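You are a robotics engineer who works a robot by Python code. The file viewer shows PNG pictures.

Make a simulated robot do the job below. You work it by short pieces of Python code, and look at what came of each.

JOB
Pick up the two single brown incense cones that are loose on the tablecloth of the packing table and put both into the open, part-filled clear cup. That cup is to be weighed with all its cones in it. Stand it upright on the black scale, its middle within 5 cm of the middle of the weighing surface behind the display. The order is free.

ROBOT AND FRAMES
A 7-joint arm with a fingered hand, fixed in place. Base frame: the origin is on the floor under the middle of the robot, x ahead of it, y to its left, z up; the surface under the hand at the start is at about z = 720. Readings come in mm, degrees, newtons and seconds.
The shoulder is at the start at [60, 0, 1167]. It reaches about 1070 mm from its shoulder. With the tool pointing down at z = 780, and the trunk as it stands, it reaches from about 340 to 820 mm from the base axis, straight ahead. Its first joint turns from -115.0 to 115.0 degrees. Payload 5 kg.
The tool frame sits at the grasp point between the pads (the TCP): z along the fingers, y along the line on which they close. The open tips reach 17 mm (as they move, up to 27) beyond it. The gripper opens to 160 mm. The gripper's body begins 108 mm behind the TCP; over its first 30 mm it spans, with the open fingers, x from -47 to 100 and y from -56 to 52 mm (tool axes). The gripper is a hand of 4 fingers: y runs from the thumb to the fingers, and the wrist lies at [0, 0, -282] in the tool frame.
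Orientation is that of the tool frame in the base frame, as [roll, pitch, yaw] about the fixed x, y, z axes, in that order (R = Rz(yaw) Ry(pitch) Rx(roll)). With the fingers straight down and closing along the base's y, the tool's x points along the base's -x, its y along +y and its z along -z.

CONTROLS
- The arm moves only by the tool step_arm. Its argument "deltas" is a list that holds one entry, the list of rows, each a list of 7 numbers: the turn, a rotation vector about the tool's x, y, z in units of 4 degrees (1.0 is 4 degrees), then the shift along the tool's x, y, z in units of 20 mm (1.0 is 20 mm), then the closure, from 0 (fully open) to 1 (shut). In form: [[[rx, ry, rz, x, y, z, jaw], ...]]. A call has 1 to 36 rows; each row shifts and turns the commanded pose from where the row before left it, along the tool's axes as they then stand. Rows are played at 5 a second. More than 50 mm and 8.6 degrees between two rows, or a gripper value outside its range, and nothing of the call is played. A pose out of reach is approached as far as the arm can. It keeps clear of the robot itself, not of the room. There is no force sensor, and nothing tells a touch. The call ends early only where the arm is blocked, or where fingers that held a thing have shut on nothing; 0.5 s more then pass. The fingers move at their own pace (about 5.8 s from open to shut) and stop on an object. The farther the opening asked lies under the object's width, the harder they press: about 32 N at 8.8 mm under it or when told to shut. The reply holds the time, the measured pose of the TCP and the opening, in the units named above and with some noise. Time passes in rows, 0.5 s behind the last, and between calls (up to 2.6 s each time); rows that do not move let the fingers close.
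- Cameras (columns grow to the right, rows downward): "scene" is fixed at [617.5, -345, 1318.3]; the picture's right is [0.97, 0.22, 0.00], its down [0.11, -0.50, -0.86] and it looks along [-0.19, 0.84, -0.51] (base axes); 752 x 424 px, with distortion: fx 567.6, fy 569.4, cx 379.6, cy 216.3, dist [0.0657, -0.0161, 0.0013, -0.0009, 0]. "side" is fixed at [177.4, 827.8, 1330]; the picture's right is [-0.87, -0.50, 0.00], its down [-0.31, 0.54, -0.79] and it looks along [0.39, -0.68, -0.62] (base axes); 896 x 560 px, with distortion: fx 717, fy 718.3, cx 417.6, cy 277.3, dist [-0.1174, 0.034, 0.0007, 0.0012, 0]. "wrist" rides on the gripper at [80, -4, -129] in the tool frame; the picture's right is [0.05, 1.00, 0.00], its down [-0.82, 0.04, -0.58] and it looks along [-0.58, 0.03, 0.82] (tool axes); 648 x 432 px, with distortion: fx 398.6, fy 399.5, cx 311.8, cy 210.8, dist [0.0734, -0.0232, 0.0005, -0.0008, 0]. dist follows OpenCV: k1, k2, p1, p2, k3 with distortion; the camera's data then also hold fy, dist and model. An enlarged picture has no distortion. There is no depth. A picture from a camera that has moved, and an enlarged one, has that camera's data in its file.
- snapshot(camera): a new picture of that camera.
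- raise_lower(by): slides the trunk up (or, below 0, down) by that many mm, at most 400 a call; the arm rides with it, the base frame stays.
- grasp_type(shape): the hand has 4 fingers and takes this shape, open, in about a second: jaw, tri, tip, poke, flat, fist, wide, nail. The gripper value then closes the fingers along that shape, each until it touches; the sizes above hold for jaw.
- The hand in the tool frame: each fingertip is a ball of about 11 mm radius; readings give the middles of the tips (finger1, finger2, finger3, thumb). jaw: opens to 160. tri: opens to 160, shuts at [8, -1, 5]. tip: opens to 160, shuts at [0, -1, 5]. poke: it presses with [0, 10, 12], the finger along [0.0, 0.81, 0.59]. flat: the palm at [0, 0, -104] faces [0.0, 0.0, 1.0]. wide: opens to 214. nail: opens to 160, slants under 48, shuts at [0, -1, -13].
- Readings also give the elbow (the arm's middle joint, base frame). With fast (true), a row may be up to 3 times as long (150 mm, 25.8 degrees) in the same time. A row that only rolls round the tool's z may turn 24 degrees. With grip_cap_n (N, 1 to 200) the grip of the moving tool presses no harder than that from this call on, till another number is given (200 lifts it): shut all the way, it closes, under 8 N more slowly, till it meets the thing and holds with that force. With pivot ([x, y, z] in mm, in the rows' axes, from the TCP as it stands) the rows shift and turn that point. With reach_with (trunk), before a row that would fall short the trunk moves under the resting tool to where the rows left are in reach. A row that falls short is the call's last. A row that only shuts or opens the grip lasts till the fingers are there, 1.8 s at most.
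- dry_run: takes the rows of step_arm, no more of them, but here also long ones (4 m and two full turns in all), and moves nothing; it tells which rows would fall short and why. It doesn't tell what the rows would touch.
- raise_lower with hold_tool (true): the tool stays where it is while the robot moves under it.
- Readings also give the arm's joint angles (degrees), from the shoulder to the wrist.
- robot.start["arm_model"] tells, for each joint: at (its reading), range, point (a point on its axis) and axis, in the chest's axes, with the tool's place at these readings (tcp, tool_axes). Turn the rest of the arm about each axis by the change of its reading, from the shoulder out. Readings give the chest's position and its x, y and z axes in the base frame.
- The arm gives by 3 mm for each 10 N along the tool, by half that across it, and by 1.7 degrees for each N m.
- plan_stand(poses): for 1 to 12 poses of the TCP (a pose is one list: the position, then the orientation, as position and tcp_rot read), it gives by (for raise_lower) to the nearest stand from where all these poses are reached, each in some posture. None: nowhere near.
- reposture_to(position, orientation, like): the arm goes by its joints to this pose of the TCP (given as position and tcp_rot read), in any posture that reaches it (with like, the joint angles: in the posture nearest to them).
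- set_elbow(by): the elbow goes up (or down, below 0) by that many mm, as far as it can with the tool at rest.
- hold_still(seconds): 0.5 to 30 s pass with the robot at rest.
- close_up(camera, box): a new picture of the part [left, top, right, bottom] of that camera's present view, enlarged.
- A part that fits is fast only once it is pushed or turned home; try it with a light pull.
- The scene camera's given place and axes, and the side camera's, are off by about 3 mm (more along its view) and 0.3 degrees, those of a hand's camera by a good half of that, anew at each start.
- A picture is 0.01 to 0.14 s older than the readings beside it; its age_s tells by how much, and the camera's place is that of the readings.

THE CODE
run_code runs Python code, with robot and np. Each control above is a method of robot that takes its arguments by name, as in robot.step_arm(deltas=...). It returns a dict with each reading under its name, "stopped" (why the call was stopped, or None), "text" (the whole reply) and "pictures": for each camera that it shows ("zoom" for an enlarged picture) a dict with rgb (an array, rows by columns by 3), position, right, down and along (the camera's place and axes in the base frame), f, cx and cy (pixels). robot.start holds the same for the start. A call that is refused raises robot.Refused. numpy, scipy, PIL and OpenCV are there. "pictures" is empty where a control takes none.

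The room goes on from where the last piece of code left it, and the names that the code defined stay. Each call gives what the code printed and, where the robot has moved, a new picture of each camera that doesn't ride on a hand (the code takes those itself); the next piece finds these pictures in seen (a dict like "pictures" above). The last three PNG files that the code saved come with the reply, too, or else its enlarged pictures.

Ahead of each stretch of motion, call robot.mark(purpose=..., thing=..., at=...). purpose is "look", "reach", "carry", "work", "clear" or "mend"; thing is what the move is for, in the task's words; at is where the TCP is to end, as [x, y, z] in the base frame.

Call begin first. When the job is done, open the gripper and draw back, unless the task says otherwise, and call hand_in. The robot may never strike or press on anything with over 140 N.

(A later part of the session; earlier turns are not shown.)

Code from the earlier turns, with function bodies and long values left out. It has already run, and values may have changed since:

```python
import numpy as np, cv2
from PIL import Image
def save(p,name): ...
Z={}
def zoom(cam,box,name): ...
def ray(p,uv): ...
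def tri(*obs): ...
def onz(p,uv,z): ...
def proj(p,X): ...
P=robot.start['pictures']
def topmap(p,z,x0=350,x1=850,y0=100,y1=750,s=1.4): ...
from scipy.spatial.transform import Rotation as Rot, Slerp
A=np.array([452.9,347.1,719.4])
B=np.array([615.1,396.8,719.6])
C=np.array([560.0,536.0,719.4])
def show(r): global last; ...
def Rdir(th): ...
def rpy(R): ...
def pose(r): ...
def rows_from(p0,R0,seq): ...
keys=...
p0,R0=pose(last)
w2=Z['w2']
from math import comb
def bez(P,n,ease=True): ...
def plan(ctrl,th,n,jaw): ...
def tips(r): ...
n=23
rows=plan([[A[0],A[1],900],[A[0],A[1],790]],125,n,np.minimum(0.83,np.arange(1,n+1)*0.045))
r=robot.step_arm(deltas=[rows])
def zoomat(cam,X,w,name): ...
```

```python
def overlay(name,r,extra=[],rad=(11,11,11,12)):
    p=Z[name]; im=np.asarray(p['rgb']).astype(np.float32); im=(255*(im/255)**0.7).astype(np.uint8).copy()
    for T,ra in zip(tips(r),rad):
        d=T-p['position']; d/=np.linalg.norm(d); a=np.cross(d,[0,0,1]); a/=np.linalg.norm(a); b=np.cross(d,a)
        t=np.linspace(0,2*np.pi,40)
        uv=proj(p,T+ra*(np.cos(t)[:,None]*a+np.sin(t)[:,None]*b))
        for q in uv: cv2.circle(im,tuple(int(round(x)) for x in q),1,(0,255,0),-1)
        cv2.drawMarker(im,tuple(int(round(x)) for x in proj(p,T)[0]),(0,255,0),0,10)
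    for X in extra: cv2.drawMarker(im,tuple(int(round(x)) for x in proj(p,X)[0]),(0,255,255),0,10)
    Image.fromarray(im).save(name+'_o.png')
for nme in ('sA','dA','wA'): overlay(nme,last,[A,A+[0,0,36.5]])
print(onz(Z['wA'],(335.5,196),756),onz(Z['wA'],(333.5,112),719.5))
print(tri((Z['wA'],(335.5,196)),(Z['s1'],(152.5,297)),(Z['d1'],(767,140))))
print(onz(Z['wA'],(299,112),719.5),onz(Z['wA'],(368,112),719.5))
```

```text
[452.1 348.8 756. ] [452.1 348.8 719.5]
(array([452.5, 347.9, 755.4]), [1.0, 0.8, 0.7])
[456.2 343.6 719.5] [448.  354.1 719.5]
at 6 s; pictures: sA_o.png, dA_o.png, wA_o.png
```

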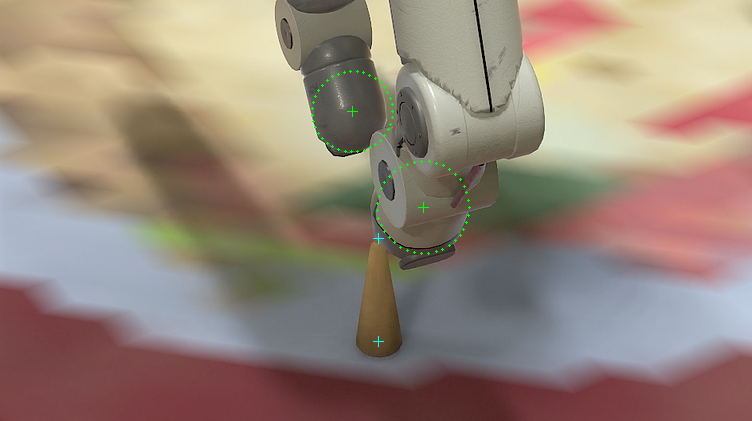

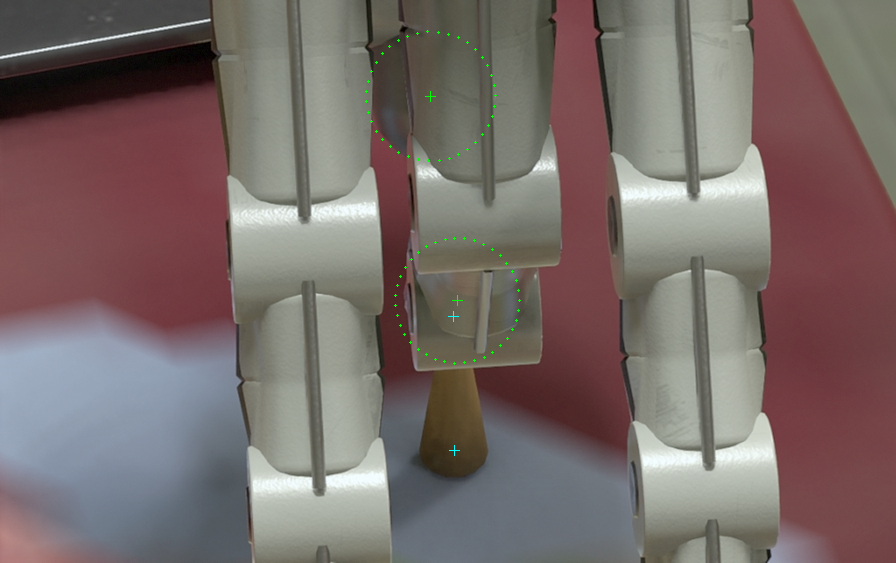

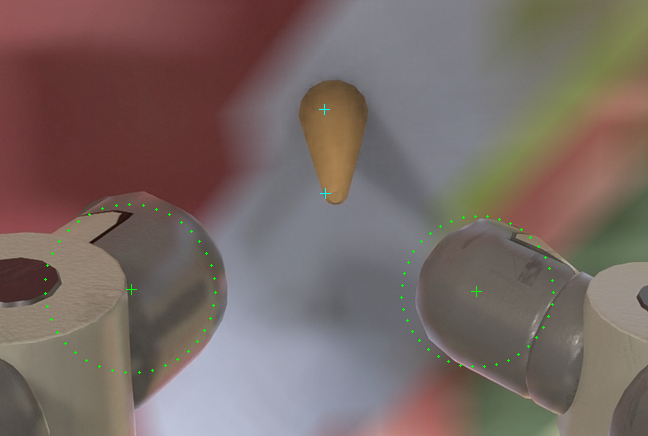

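```python
print(robot.dry_run(deltas=[[[0,0,0,0,0,0,0.83]]])['text']); print(tips(last))
p,R=pose(last)
for y,z in [(60,-40),(100,-60),(118,-35),(124,-14)]:
    print(proj(Z['dA'],[p+R.apply([x,y,z]) for x in (-30,0,30)]).round(0).tolist())
w=Z['wA']; print(w['position'], R.inv().apply(w['position']-p))
p_,R_=pose(robot.start); print(R_.inv().apply(P['wrist']['position']-p_))
```

```text
every row is in reach
fingertips at the last pose, as now bent (base frame): [[358.0, 431.0, 804.0], [440.0, 367.0, 784.0], [407.0, 466.0, 804.0], [469.0, 326.0, 786.0]]
[[359.3 430.7 804.1]
 [441.3 366.1 783.1]
 [408.5 465.3 803.9]
 [470.3 325.3 786. ]]
[[296.0, 270.0], [478.0, 258.0], [660.0, 246.0]]
[[310.0, 364.0], [504.0, 351.0], [698.0, 338.0]]
[[321.0, 563.0], [515.0, 549.0], [708.0, 536.0]]
[[326.0, 682.0], [518.0, 668.0], [708.0, 654.0]]
[390.6 297.4 919.4] [  80.6376069    -3.05899792 -129.84093686]
[  77.79307472   -4.03578061 -129.1       ]
at 6 s; pictures: scene, side
```

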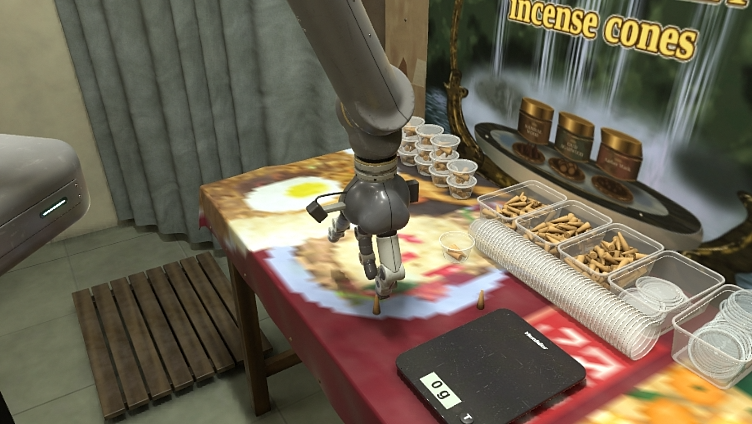

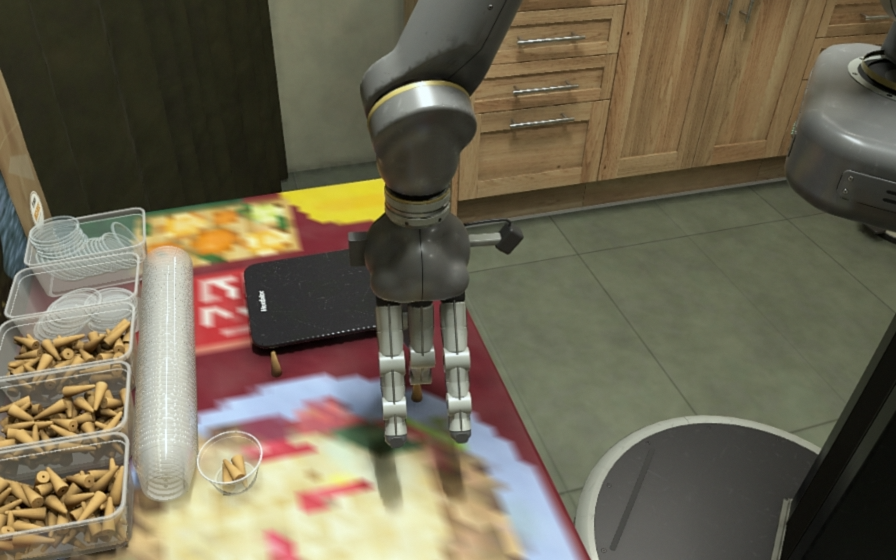

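```python
rows=plan([[453.0,347.8,770],[453.0,347.8,742]],125,7,0.83)
r=robot.step_arm(deltas=[rows]); show(r); print(tips(r))
zoomat('scene',A+[0,0,25],130,'sA'); zoomat('side',A+[0,0,25],150,'dA'); zoomat('wrist',A+[0,0,20],240,'wA')
for nme in ('sA','dA','wA'): overlay(nme,last,[A,A+[0,0,36.5],A+[0,0,17.5]])
```

```text
stopped None
time_s 7.8
position [451.5, 348.4, 744.1]
tcp_rot [180.0, 0.1, -145.0]
finger_gap 28.1
shape tip
fingertips [[30.4, 124.2, -15.0], [-0.1, 24.0, 6.6], [-29.4, 124.9, -14.7], [-0.4, -26.1, 3.7]]
joint angles [-35.0, 53.0, 8.2, 103.9, -23.3, 28.0, -77.4]
elbow [330.4, 194.1, 1368.3]
trunk travel left (down, up) [-776.0, 214.0]
[[355.3 432.7 759. ]
 [437.8 368.1 737.5]
 [403.9 467.6 758.9]
 [466.8 327.3 740.4]]
sA (421, 752, 3) {'position': array([ 617.5, -345. , 1318.3]), 'right': array([0.9745, 0.2244, 0.    ]), 'down': array([ 0.1141, -0.4954, -0.8612]), 'along': array([-0.1933,  0.8392, -0.5083]), 'f': 3288.2, 'cx': 396.4, 'cy': -268.8, 'age_s': 0.103}
dA (563, 896, 3) {'position': array([ 177.4,  827.8, 1330. ]), 'right': array([-0.8683, -0.496 ,  0.    ]), 'down': array([-0.3068,  0.5371, -0.7857]), 'along': array([ 0.3897, -0.6823, -0.6185]), 'f': 4256.8, 'cx': 457.9, 'cy': -338.9, 'age_s': 0.123}
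wA (436, 648, 3) {'position': array([388.4, 298.3, 871.4]), 'right': array([-0.6166,  0.7873, -0.0008]), 'down': array([0.6418, 0.5032, 0.5787]), 'along': array([ 0.456 ,  0.3563, -0.8155]), 'f': 1083.7, 'cx': 333.8, 'cy': 292.8, 'age_s': 0.041}
at 8 s; pictures: scene, side, sA_o.png, dA_o.png, wA_o.png
```

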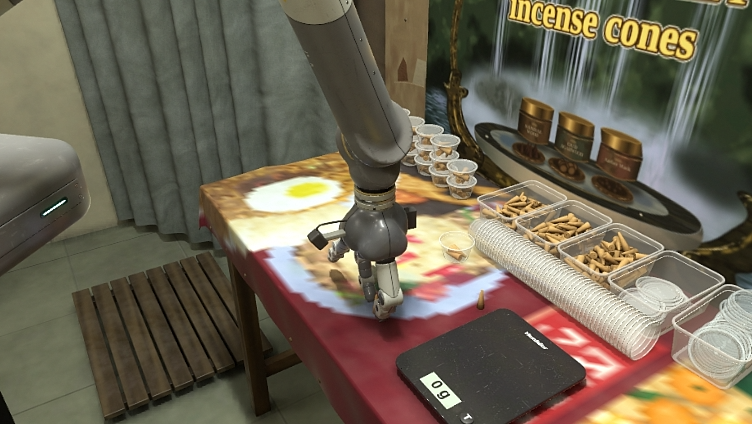

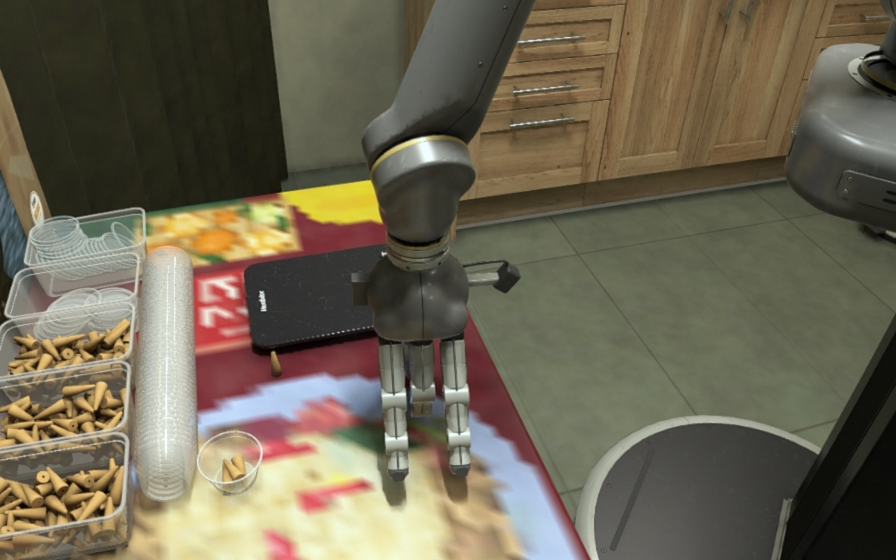

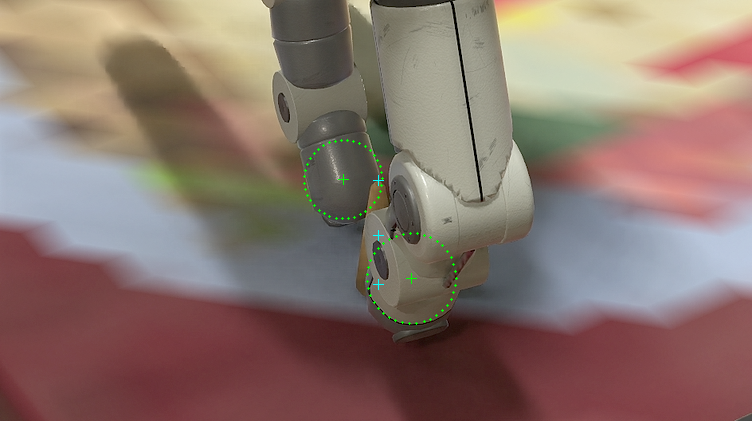

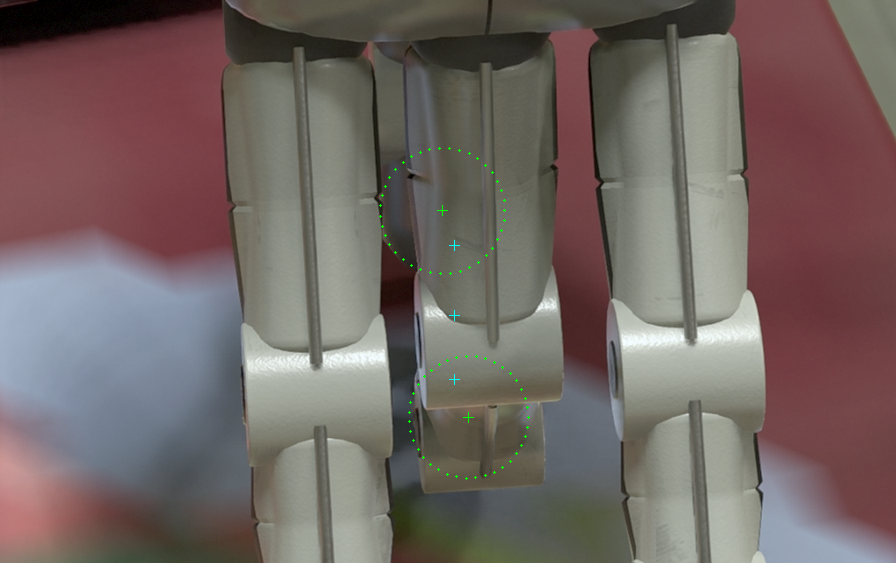

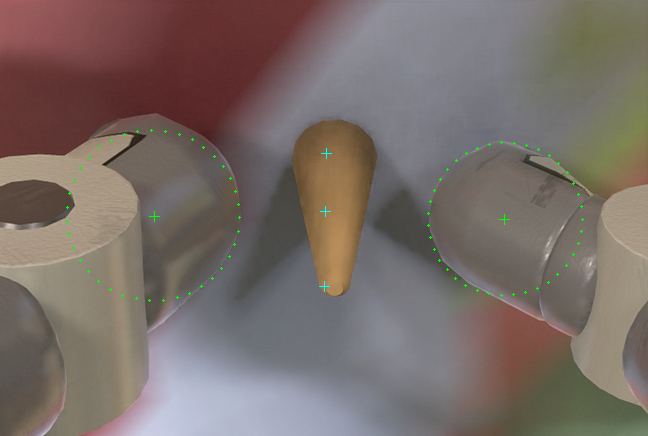

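```python
r=robot.step_arm(deltas=[[[0,0,0,0,0,0,1.0]]],grip_cap_n=5); show(r); print(r['text'])
zoomat('wrist',A+[0,0,20],240,'wA')
```

```text
stopped None
time_s 9.4
position [451.5, 348.2, 744.1]
tcp_rot [180.0, 0.1, -145.0]
finger_gap 6.3
shape tip
fingertips [[30.0, 115.7, -8.4], [-0.6, 12.7, 5.7], [-29.7, 116.6, -8.0], [0.3, -13.7, 4.4]]
joint angles [-34.9, 53.0, 8.2, 103.9, -23.3, 27.9, -77.4]
elbow [330.4, 194.1, 1368.3]
trunk travel left (down, up) [-776.0, 214.0]
time_s: 9.4
position: [451.5, 348.2, 744.1]
tcp_rot: [180.0, 0.1, -145.0]
finger_gap: 6.3
shape: tip
fingertips: [[30.0, 115.7, -8.4], [-0.6, 12.7, 5.7], [-29.7, 116.6, -8.0], [0.3, -13.7, 4.4]]
joint angles: [-34.9, 53.0, 8.2, 103.9, -23.3, 27.9, -77.4]
elbow: [330.4, 194.1, 1368.3]
joints allow a turn about the tool's z of: [330.0, -120.0]
trunk travel left (down, up): [-776.0, 214.0]
chest position: [-0.1, 0.3, 1166.2]
chest axes: [[1.0, 0.0, -0.0001], [0.0, 1.0, -0.0002], [0.0001, 0.0002, 1.0]]
wA (436, 648, 3) {'position': array([388.4, 298.2, 871.3]), 'right': array([-6.167e-01,  7.872e-01, -6.000e-04]), 'down': array([0.6416, 0.5031, 0.5789]), 'along': array([ 0.4561,  0.3566, -0.8154]), 'f': 1083.7, 'cx': 333.8, 'cy': 292.8, 'age_s': 0.043}
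at 9 s; pictures: scene, side, wA.png
```

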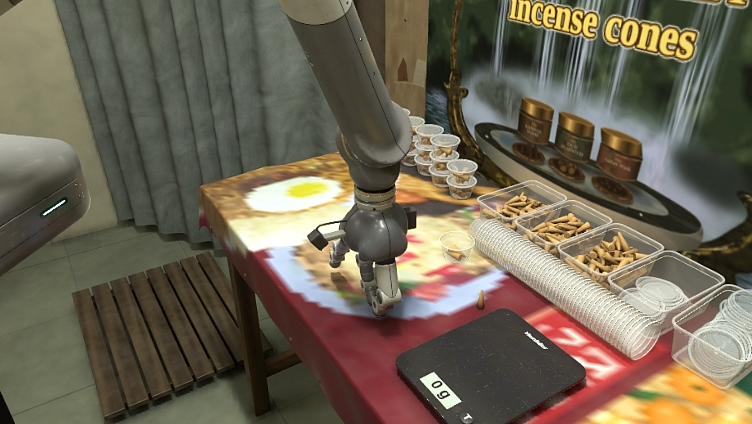

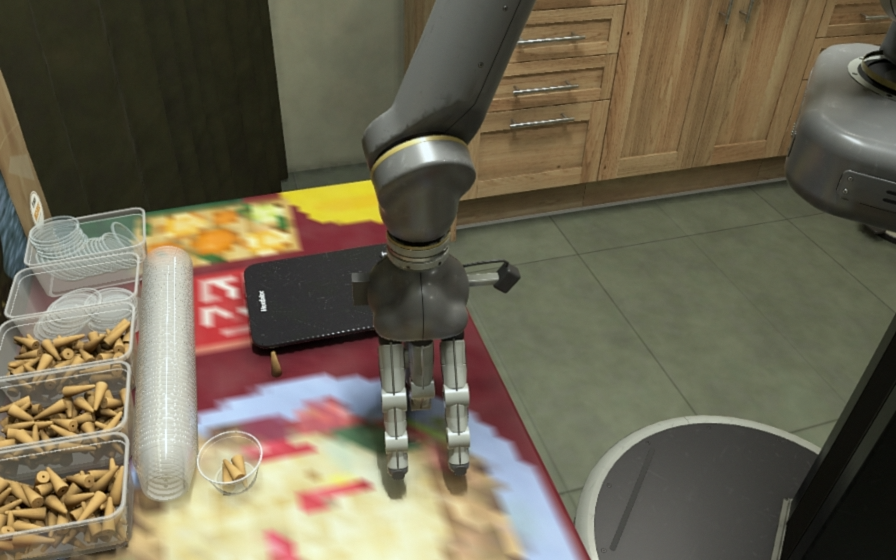

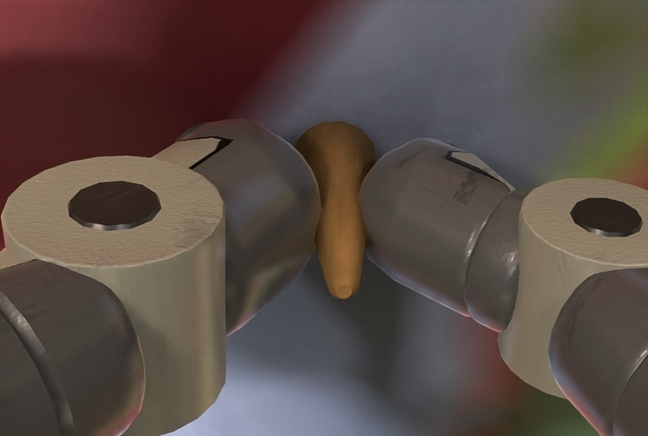

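```python
s2,d2,w3=Z['s2'],Z['d2'],Z['w3']
print('front base',tri((s2,(378,299)),(d2,(497,275))),'tip',tri((s2,(276,259)),(d2,(546,438))))
print('top base',tri((s2,(310,238)),(d2,(508,392))),'tip',tri((s2,(420,288)),(d2,(417,277))))
print('left base',onz(d2,(444,446),727.5),'tip',onz(d2,(413,303),723))
```

```text
front base (array([569. , 521.1, 726.4]), [0.0, 0.0]) tip (array([541.2, 540.4, 722.3]), [1.0, 1.0])
top base (array([549. , 540.3, 729.9]), [0.2, 0.2]) tip (array([579.7, 528.4, 726.8]), [0.6, 0.6])
left base [552.8 552.6 727.5] tip [579.8 531.1 723. ]
at 9 s; pictures: none, as the robot has not moved
```

```python
print('nearest stack',onz(P['scene'],(460,194),720))
robot.mark(purpose='carry',thing='first loose incense cone',at=[559,535,769])
p0,_=pose(last)
rows=plan([[p0[0],p0[1],830],[559,535,850],[559,535,780]],142,16,1.0)
print(np.round(np.array(rows)[:,3:6]*20,1)[:5])
print(robot.dry_run(deltas=[rows])['text'])
r=robot.step_arm(deltas=[rows]); show(r); print(tips(r))
zoomat('scene',C+[0,0,35],130,'sC'); zoomat('side',C+[0,0,35],170,'dC'); zoomat('wrist',C+[0,0,35],330,'wC')
```

```text
nearest stack [542.  777.5 720. ]
[[ -0.1   0.   -2.6]
 [ -0.9   0.4  -7.6]
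 [ -3.7   1.7 -11.8]
 [ -8.7   3.8 -13.8]
 [-14.3   5.9 -13.4]]
every row is in reach
fingertips at the last pose, as now bent (base frame): [[449.0, 583.0, 786.0], [549.0, 543.0, 772.0], [486.0, 630.0, 786.0], [570.0, 527.0, 774.0]]
stopped None
time_s 13.2
position [557.9, 534.0, 777.3]
tcp_rot [-179.8, -0.2, -128.1]
finger_gap 5.2
shape tip
fingertips [[30.2, 101.2, 2.5], [-0.6, 12.7, 5.7], [-30.0, 100.3, 1.9], [0.3, -13.7, 4.4]]
joint angles [-41.6, 73.3, 12.5, 50.7, -32.9, 67.2, -107.1]
elbow [340.5, 259.2, 1239.7]
trunk travel left (down, up) [-776.0, 214.0]
[[459.6 572.7 774.6]
 [548.3 542.3 771.6]
 [497.5 619.5 774.9]
 [568.5 525.3 772.9]]
sC (421, 752, 3) {'position': array([ 617.5, -345. , 1318.3]), 'right': array([0.9745, 0.2244, 0.    ]), 'down': array([ 0.1141, -0.4954, -0.8612]), 'along': array([-0.1933,  0.8392, -0.5083]), 'f': 3285.0, 'cx': -70.6, 'cy': 76.7, 'age_s': 0.11}
dC (563, 896, 3) {'position': array([ 177.4,  827.8, 1330. ]), 'right': array([-0.8683, -0.496 ,  0.    ]), 'down': array([-0.3068,  0.5371, -0.7857]), 'along': array([ 0.3897, -0.6823, -0.6185]), 'f': 3609.0, 'cx': 1420.3, 'cy': -635.4, 'age_s': 0.063}
wC (436, 648, 3) {'position': array([510.6, 468.8, 906.7]), 'right': array([-0.8178,  0.5754, -0.0027]), 'down': array([0.4685, 0.6686, 0.5775]), 'along': array([ 0.3341,  0.4711, -0.8163]), 'f': 792.6, 'cx': 330.9, 'cy': 309.4, 'age_s': 0.047}
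at 13 s; pictures: scene, side, sC.png, dC.png, wC.png
```

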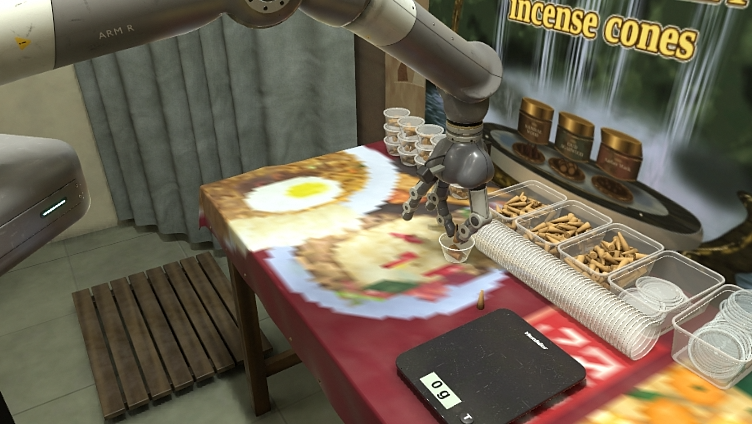

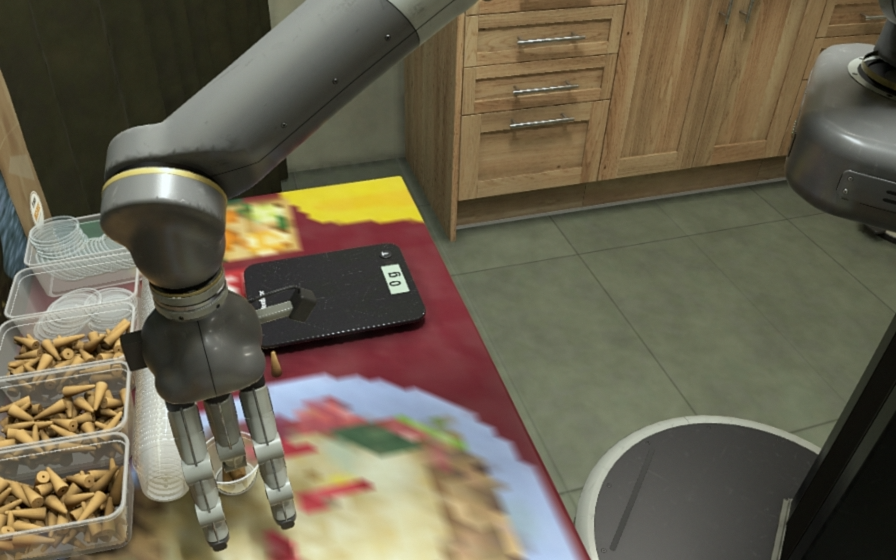

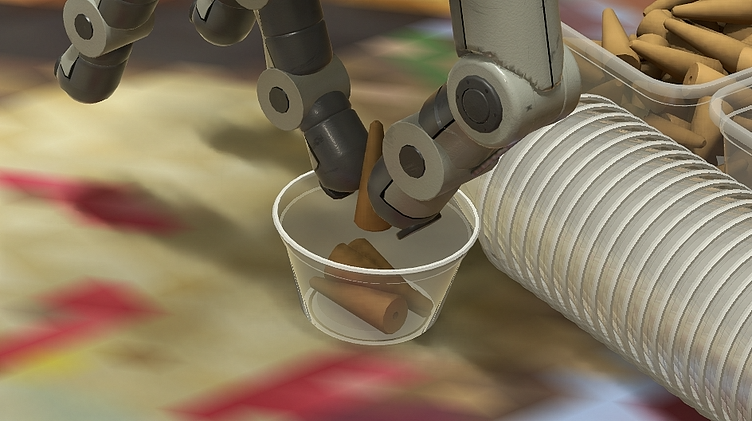

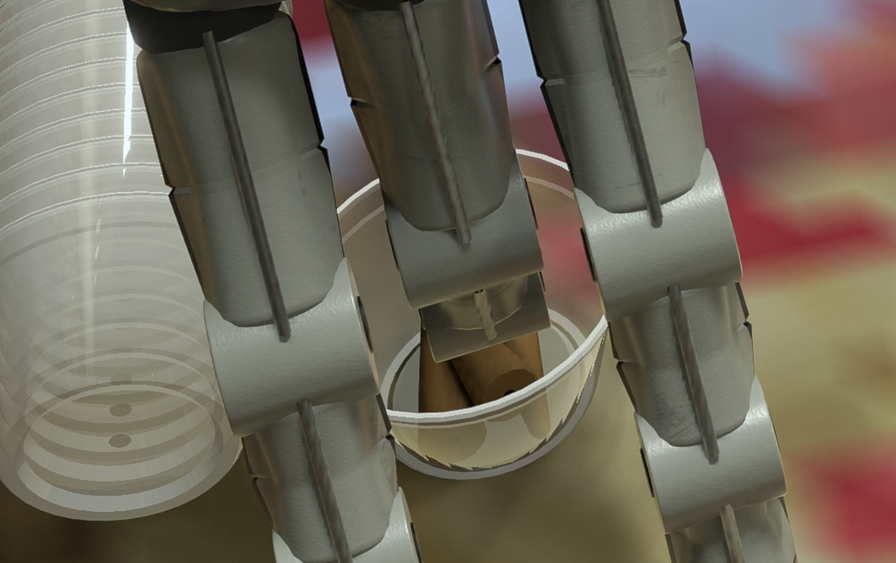

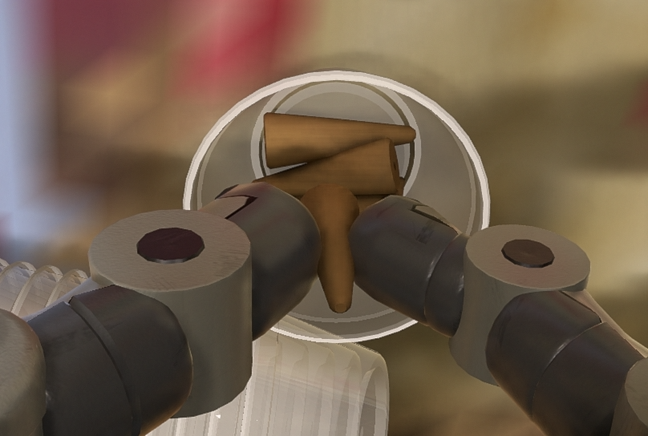

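```python
rows=plan([[558.0,535.2,771]],142,2,1.0)+[[0,0,0,0,0,0,0.885],[0,0,0,0,0,0,0.885]]
r=robot.step_arm(deltas=[rows]); show(r); print(tips(r))
zoomat('scene',C+[0,0,35],130,'sC'); zoomat('wrist',C+[0,0,35],330,'wC')
```

```text
stopped None
time_s 15.2
position [559.0, 536.1, 770.6]
tcp_rot [179.9, 0.2, -128.0]
finger_gap 17.1
shape tip
fingertips [[29.6, 119.6, -10.4], [-1.3, 18.1, 7.5], [-29.9, 120.1, -10.8], [-0.7, -22.6, 4.5]]
joint angles [-41.5, 74.2, 12.8, 50.0, -32.6, 66.7, -107.2]
elbow [343.1, 260.2, 1235.8]
trunk travel left (down, up) [-776.0, 214.0]
[[446.5 586.4 781.1]
 [545.5 548.3 763.1]
 [482.8 633.6 781.7]
 [577.2 522.8 766.1]]
sC (421, 752, 3) {'position': array([ 617.5, -345. , 1318.3]), 'right': array([0.9745, 0.2244, 0.    ]), 'down': array([ 0.1141, -0.4954, -0.8612]), 'along': array([-0.1933,  0.8392, -0.5083]), 'f': 3285.0, 'cx': -70.6, 'cy': 76.7, 'age_s': 0.086}
wC (436, 648, 3) {'position': array([512.2, 468.7, 900.7]), 'right': array([-0.8183,  0.5749,  0.0042]), 'down': array([0.4701, 0.6649, 0.5805]), 'along': array([ 0.331 ,  0.4769, -0.8143]), 'f': 792.4, 'cx': 328.9, 'cy': 301.6, 'age_s': 0.041}
at 16 s; pictures: scene, side, sC.png, wC.png
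```

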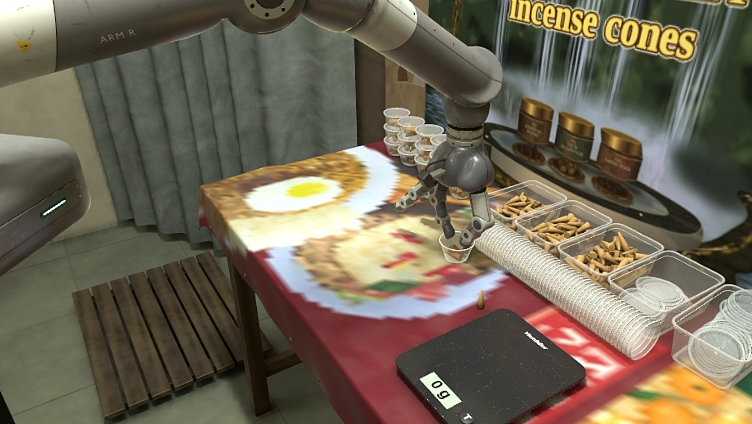

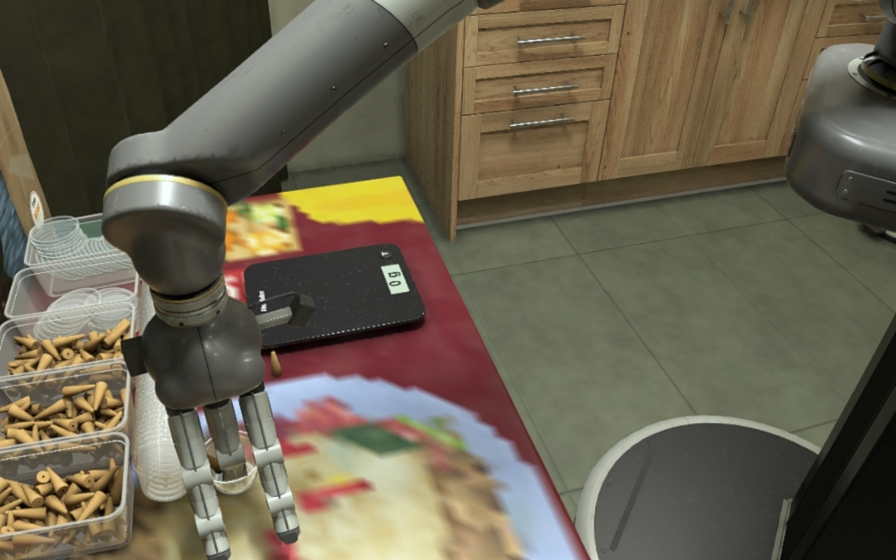

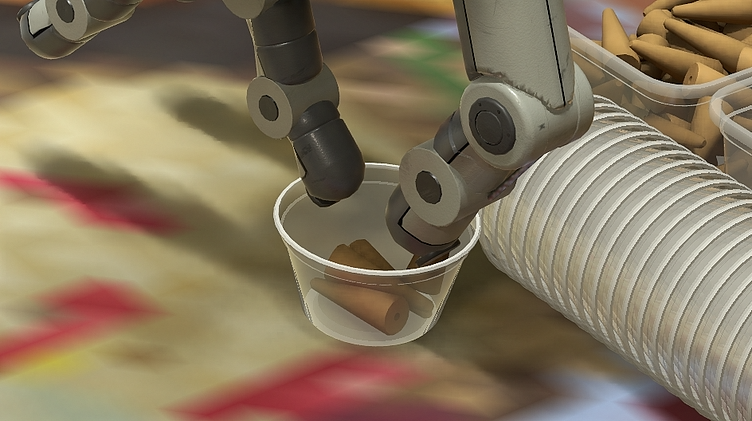

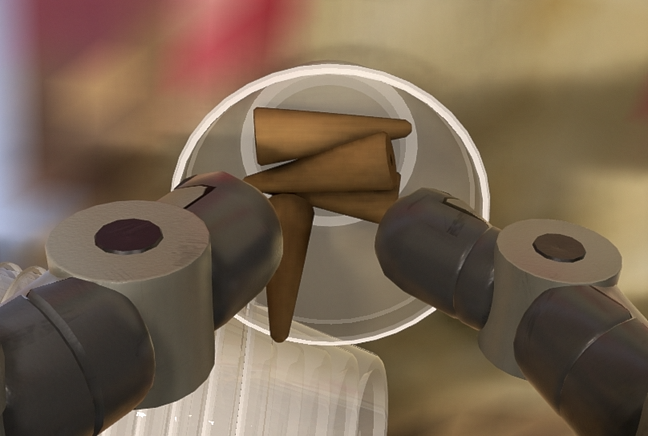

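```python
import re, ast
def cmdpos(th,j):
    t=robot.dry_run(deltas=[[[0,0,0,0,0,0,j]]])['text']
    T=np.array(ast.literal_eval(re.search(r'\[\[.*\]\]',t).group(0)))
    return (T-Rdir(th).apply(np.array(last['fingertips']))).mean(0)
def plan2(p0,th0,ctrl,th,n,jaw,turn=(0,1)):
    pts,e=bez([p0]+list(ctrl),n)
    f=np.clip((e-turn[0])/(turn[1]-turn[0]),0,1)
    js=np.broadcast_to(jaw,(n,))
    return rows_from(np.array(p0,float),Rdir(th0),[(pts[i],Rdir(th0+(th-th0)*f[i]),js[i]) for i in range(n)])
pc=cmdpos(142,0.885); print(pc)
robot.mark(purpose='reach',thing='second loose incense cone',at=[614,398,743])
n=14
rows=plan2(pc,142,[[pc[0],pc[1],835],[614,397.7,840],[614,397.7,786]],191,n,np.r_[[0.885]*4,[0.84]*(n-4)],turn=(0.08,1))
d=robot.dry_run(deltas=[rows])['text']; print(d)
if d.startswith('every'):
    r=robot.step_arm(deltas=[rows]); show(r); print(tips(r))
    zoomat('scene',B+[0,0,40],130,'sB'); zoomat('side',B+[0,0,40],150,'dB'); zoomat('wrist',B+[0,0,40],260,'wB')
    for nme in ('sB','dB','wB'): overlay(nme,last,[B,B+[0,0,36.5]])
```

```text
[556.98102696 537.09599907 773.95      ]
every row is in reach
fingertips at the last pose, as now bent (base frame): [[502.0, 344.0, 797.0], [598.0, 393.0, 776.0], [490.0, 403.0, 798.0], [638.0, 401.0, 779.0]]
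stopped None
time_s 19.1
position [616.8, 398.1, 783.2]
tcp_rot [179.7, 0.3, -78.7]
finger_gap 24.6
shape tip
fingertips [[29.4, 123.4, -13.6], [0.1, 23.0, 7.3], [-29.6, 122.6, -14.4], [-0.3, -24.8, 4.6]]
joint angles [-23.4, 66.3, 21.5, 67.7, -41.2, 59.1, -158.0]
elbow [394.1, 159.5, 1286.6]
trunk travel left (down, up) [-776.0, 214.0]
[[501.6 345.  797.3]
 [594.2 393.5 776. ]
 [490.9 403.  798.4]
 [641.  403.3 778.5]]
sB (421, 752, 3) {'position': array([ 617.5, -345. , 1318.3]), 'right': array([0.9745, 0.2244, 0.    ]), 'down': array([ 0.1141, -0.4954, -0.8612]), 'along': array([-0.1933,  0.8392, -0.5083]), 'f': 3285.0, 'cx': -213.8, 'cy': -198.9, 'age_s': 0.077}
dB (563, 896, 3) {'position': array([ 177.4,  827.8, 1330. ]), 'right': array([-0.8683, -0.496 ,  0.    ]), 'down': array([-0.3068,  0.5371, -0.7857]), 'along': array([ 0.3897, -0.6823, -0.6185]), 'f': 4191.0, 'cx': 1309.0, 'cy': -139.1, 'age_s': 0.096}
wB (436, 648, 3) {'position': array([636.8, 318.1, 913.5]), 'right': array([-0.9693, -0.2459,  0.0043]), 'down': array([-0.1979,  0.7904,  0.5797]), 'along': array([-0.1458,  0.5611, -0.8148]), 'f': 1001.5, 'cx': 318.3, 'cy': 350.4, 'age_s': 0.048}
at 19 s; pictures: scene, side, sB_o.png, dB_o.png, wB_o.png
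```

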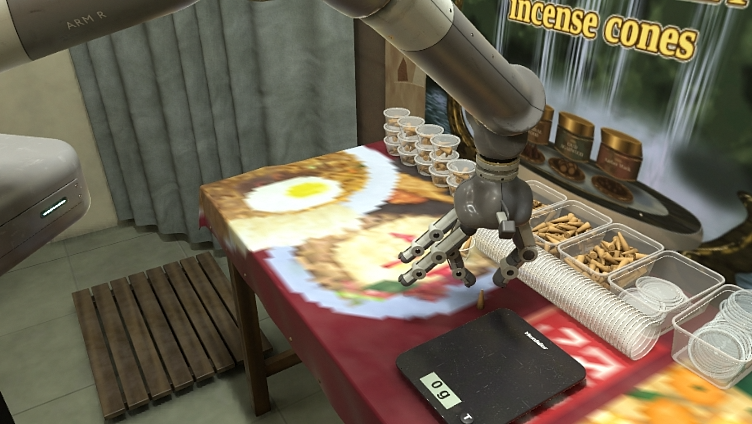

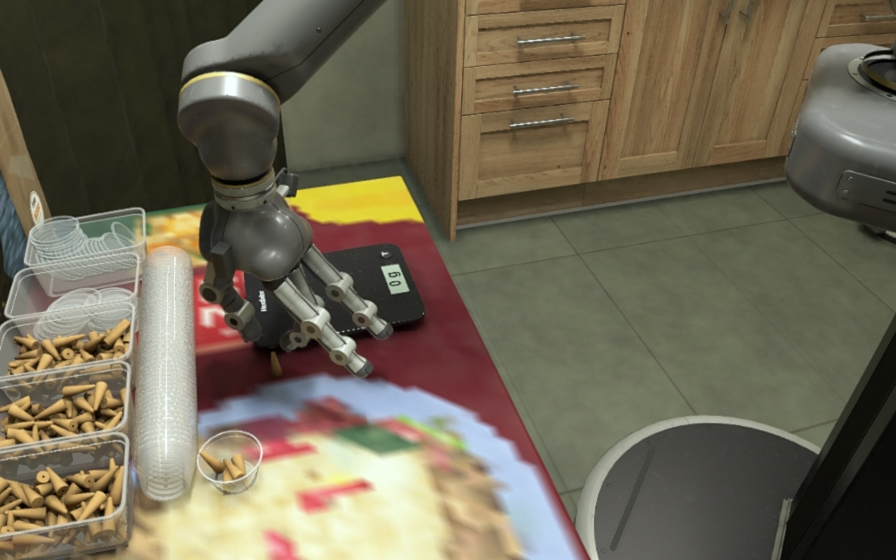

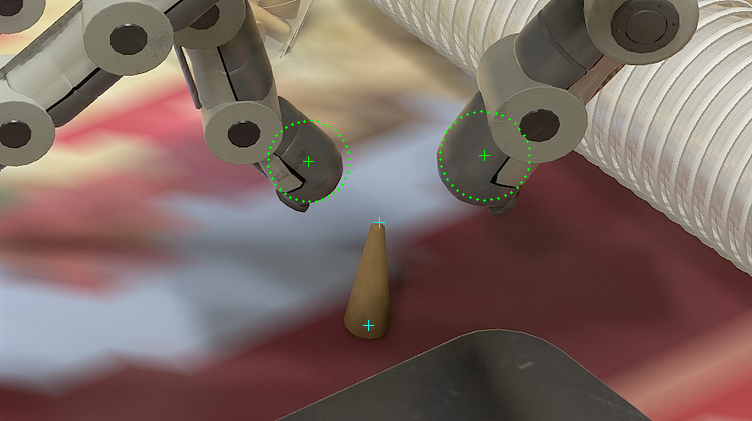

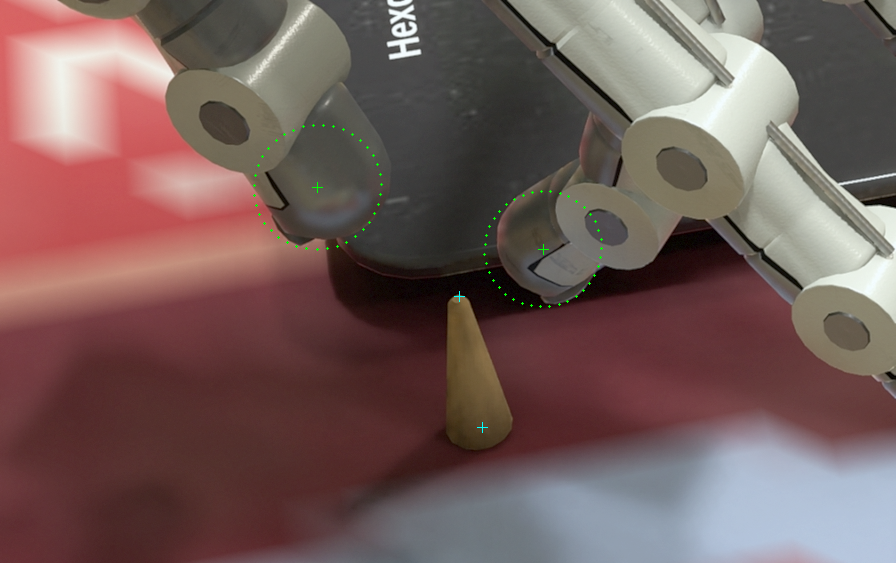

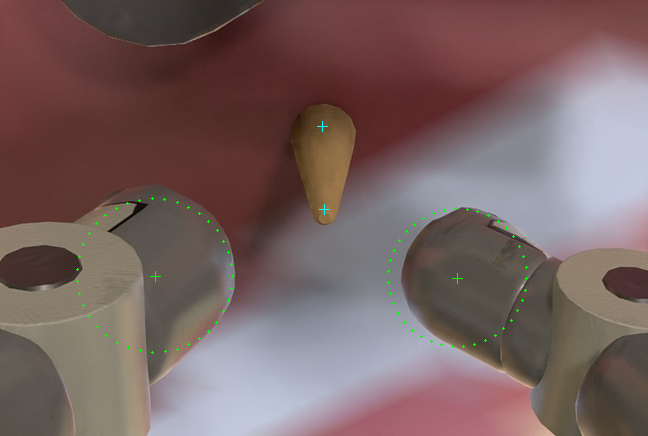

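```python
f_=tri((Z['sB'],(304,164)),(Z['dB'],(549,246))); t_=tri((Z['sB'],(482,160)),(Z['dB'],(326,178))); print(f_,t_,(f_[0]+t_[0])/2)
print('cone',tri((Z['sB'],(378,223)),(Z['dB'],(458.5,298))))
p,R=pose(last); w=Z['wB']
ax={k:R.inv().apply(w[k]) for k in ('right','down','along')}; print(ax)
def intool(f,cx,cy,uv,zt): return onz(dict(position=np.array([80,-4,-129.]),f=f,cx=cx,cy=cy,**ax),uv,zt)
print('A grasp',intool(1083.7,333.8,292.8,(335,157),742.5-719.5),intool(1083.7,333.8,292.8,(336,288),742.5-756))
print('A hover',intool(1083.3,320.5,370.7,(333.5,112),790-719.5),intool(1083.3,320.5,370.7,(335.5,196),790-756))
print('B hover',intool(1001.5,318.3,350.4,(323.5,133.5),783-719.5),intool(1001.5,318.3,350.4,(325,216),783-756))
print(cmdpos(191,0.84))
```

```text
(array([593.4, 392.2, 775.9]), [0.3, 0.3]) (array([640.6, 400.8, 778.9]), [0.2, 0.2]) [617.  396.5 777.4]
cone (array([614.9, 396.9, 755.8]), [0.2, 0.2])
{'right': array([5.11793304e-02, 9.98703174e-01, 6.61147018e-04]), 'down': array([-0.8168797 ,  0.04220021, -0.57521766]), 'along': array([-0.57451764,  0.02874571,  0.81798109])}
A grasp [-0.6  0.2 23. ] [ -0.3   0.3 -13.5]
A hover [ 0.9  2.4 70.5] [ 0.9  2.4 34. ]
B hover [-1.1  1.1 63.5] [-1.   1.2 27. ]
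[616.69742045 397.05072645 783.475     ]
at 19 s; pictures: scene, side
```

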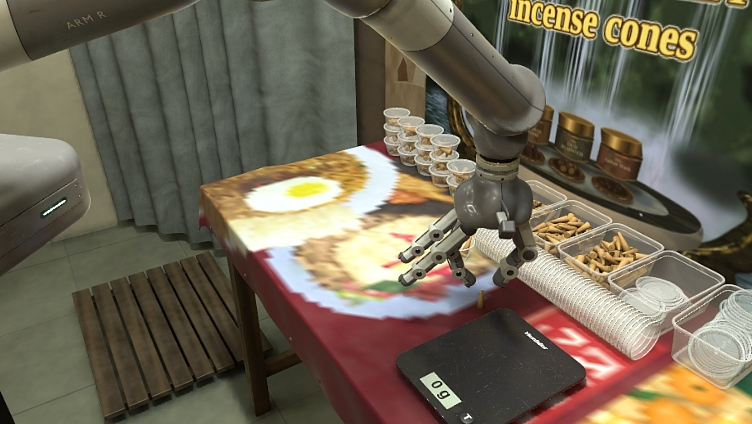

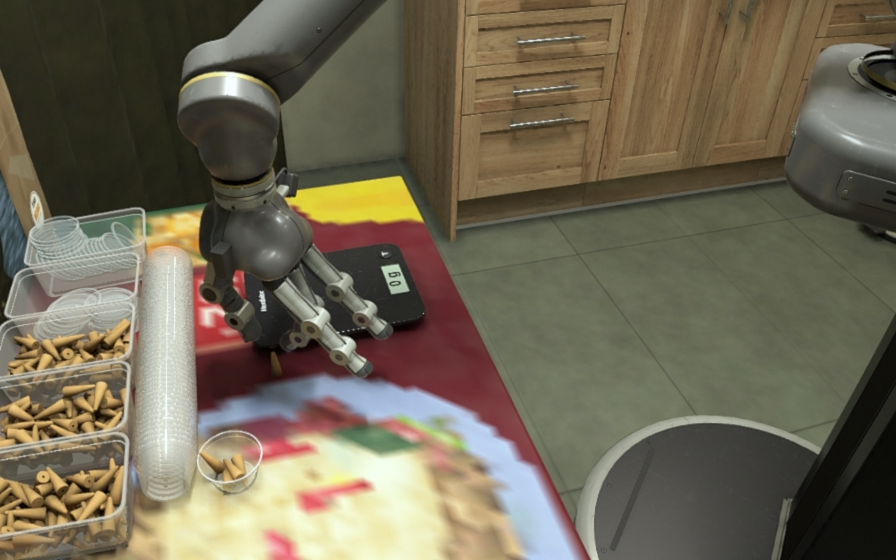

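```python
pc=cmdpos(191,0.84); tg=pc+Rdir(191).apply([-0.7,1.3,40.3])
rows=plan2(pc,191,[[tg[0],tg[1],765],tg],191,6,0.84)
r=robot.step_arm(deltas=[rows]); show(r); print(tips(r))
zoomat('scene',B+[0,0,20],130,'sB'); zoomat('side',B+[0,0,20],150,'dB'); zoomat('wrist',B+[0,0,20],260,'wB')
```

```text
stopped None
time_s 20.8
position [614.7, 397.3, 742.6]
tcp_rot [179.7, 0.2, -78.6]
finger_gap 24.6
shape tip
fingertips [[29.4, 123.4, -13.6], [0.1, 23.0, 7.3], [-29.6, 122.6, -14.4], [-0.3, -24.8, 4.6]]
joint angles [-24.1, 70.6, 20.9, 65.8, -41.5, 56.3, -156.6]
elbow [396.5, 165.8, 1259.6]
trunk travel left (down, up) [-776.0, 214.0]
[[499.6 344.1 756.7]
 [592.1 392.7 735.4]
 [488.8 402.  757.7]
 [638.9 402.5 737.9]]
sB (421, 752, 3) {'position': array([ 617.5, -345. , 1318.3]), 'right': array([0.9745, 0.2244, 0.    ]), 'down': array([ 0.1141, -0.4954, -0.8612]), 'along': array([-0.1933,  0.8392, -0.5083]), 'f': 3288.6, 'cx': -208.8, 'cy': -256.6, 'age_s': 0.062}
dB (563, 896, 3) {'position': array([ 177.4,  827.8, 1330. ]), 'right': array([-0.8683, -0.496 ,  0.    ]), 'down': array([-0.3068,  0.5371, -0.7857]), 'along': array([ 0.3897, -0.6823, -0.6185]), 'f': 4191.0, 'cx': 1297.8, 'cy': -209.7, 'age_s': 0.082}
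wB (436, 648, 3) {'position': array([634.1, 318.6, 870.9]), 'right': array([-0.9691, -0.2465,  0.0052]), 'down': array([-0.198 ,  0.7906,  0.5795]), 'along': array([-0.1469,  0.5605, -0.815 ]), 'f': 1001.2, 'cx': 335.5, 'cy': 288.4, 'age_s': 0.033}
at 21 s; pictures: scene, side, sB.png, dB.png, wB.png
```

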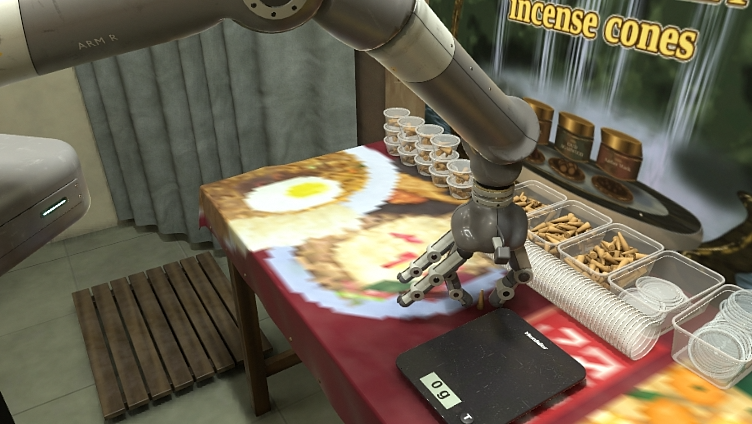

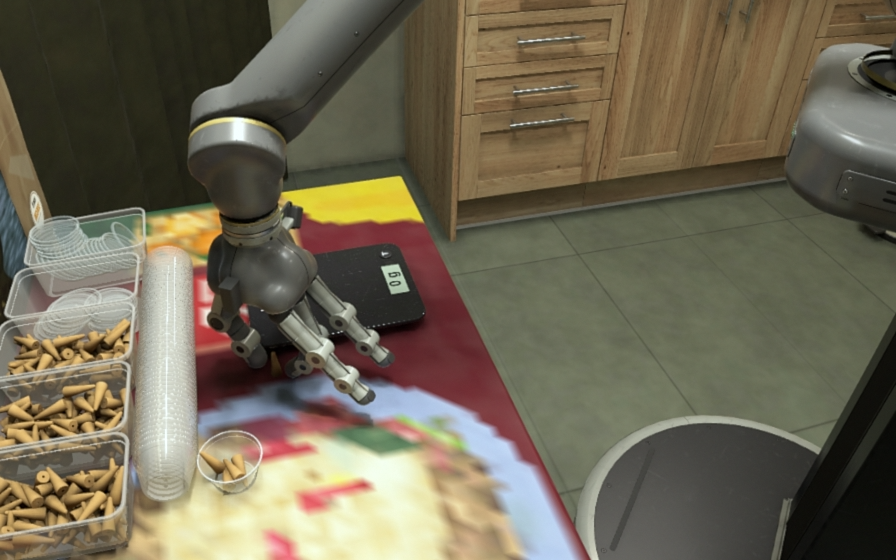

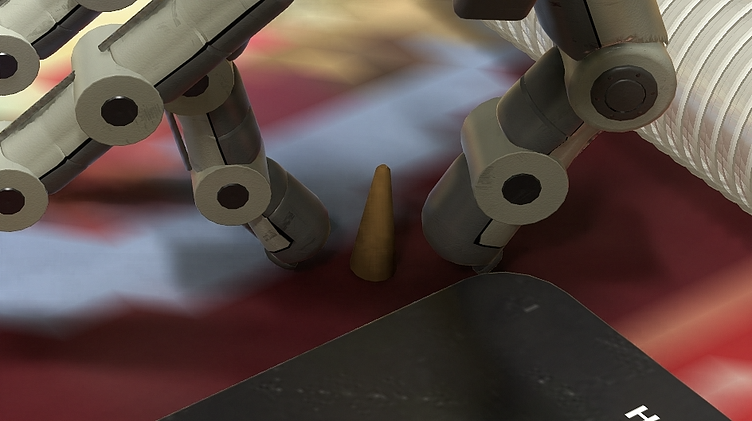

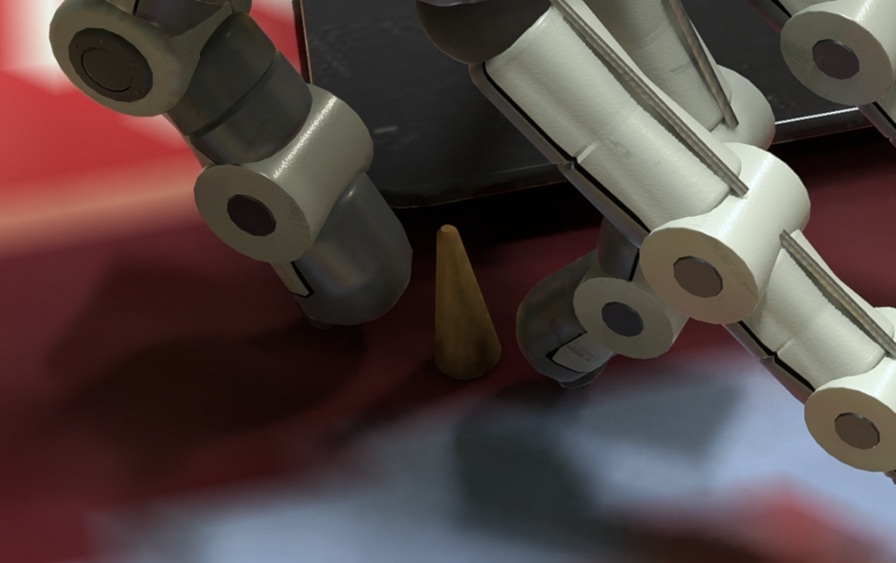

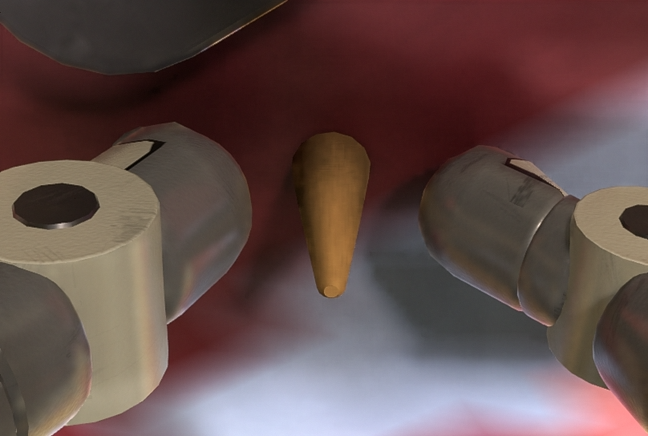

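```python
pc=cmdpos(191,0.84); print(pc)
r=robot.step_arm(deltas=[[[0,0,0,0,0,0,1.0]]],grip_cap_n=5); show(r)
zoomat('wrist',B+[0,0,20],260,'wB')
if 4.5<r['finger_gap']<11:
    robot.mark(purpose='carry',thing='second loose incense cone',at=[558,536,771])
    rows=plan2(pc,191,[[pc[0],pc[1],830],[558,536,850],[558,536,779]],138,15,1.0,turn=(0.1,0.97))
    d=robot.dry_run(deltas=[rows])['text']; print(d)
    if d.startswith('every'):
        r=robot.step_arm(deltas=[rows]); show(r); print(tips(r))
        zoomat('scene',C+[0,0,35],130,'sC'); zoomat('wrist',C+[0,0,35],330,'wC')
```

```text
[615.19742045 397.05072645 743.225     ]
stopped None
time_s 22.3
position [614.7, 397.3, 742.7]
tcp_rot [179.7, 0.2, -78.6]
finger_gap 4.4
shape tip
fingertips [[30.3, 114.7, -6.8], [-0.1, 11.4, 6.6], [-30.9, 113.8, -4.2], [0.0, -16.1, 3.6]]
joint angles [-24.1, 70.6, 20.9, 65.8, -41.5, 56.3, -156.6]
elbow [396.5, 165.8, 1259.6]
trunk travel left (down, up) [-776.0, 214.0]
wB (436, 648, 3) {'position': array([634.1, 318.6, 871. ]), 'right': array([-0.9691, -0.2466,  0.0046]), 'down': array([-0.1983,  0.7904,  0.5797]), 'along': array([-0.1465,  0.5608, -0.8148]), 'f': 1001.2, 'cx': 335.5, 'cy': 288.4, 'age_s': 0.035}
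at 22 s; pictures: scene, side, wB.png
```

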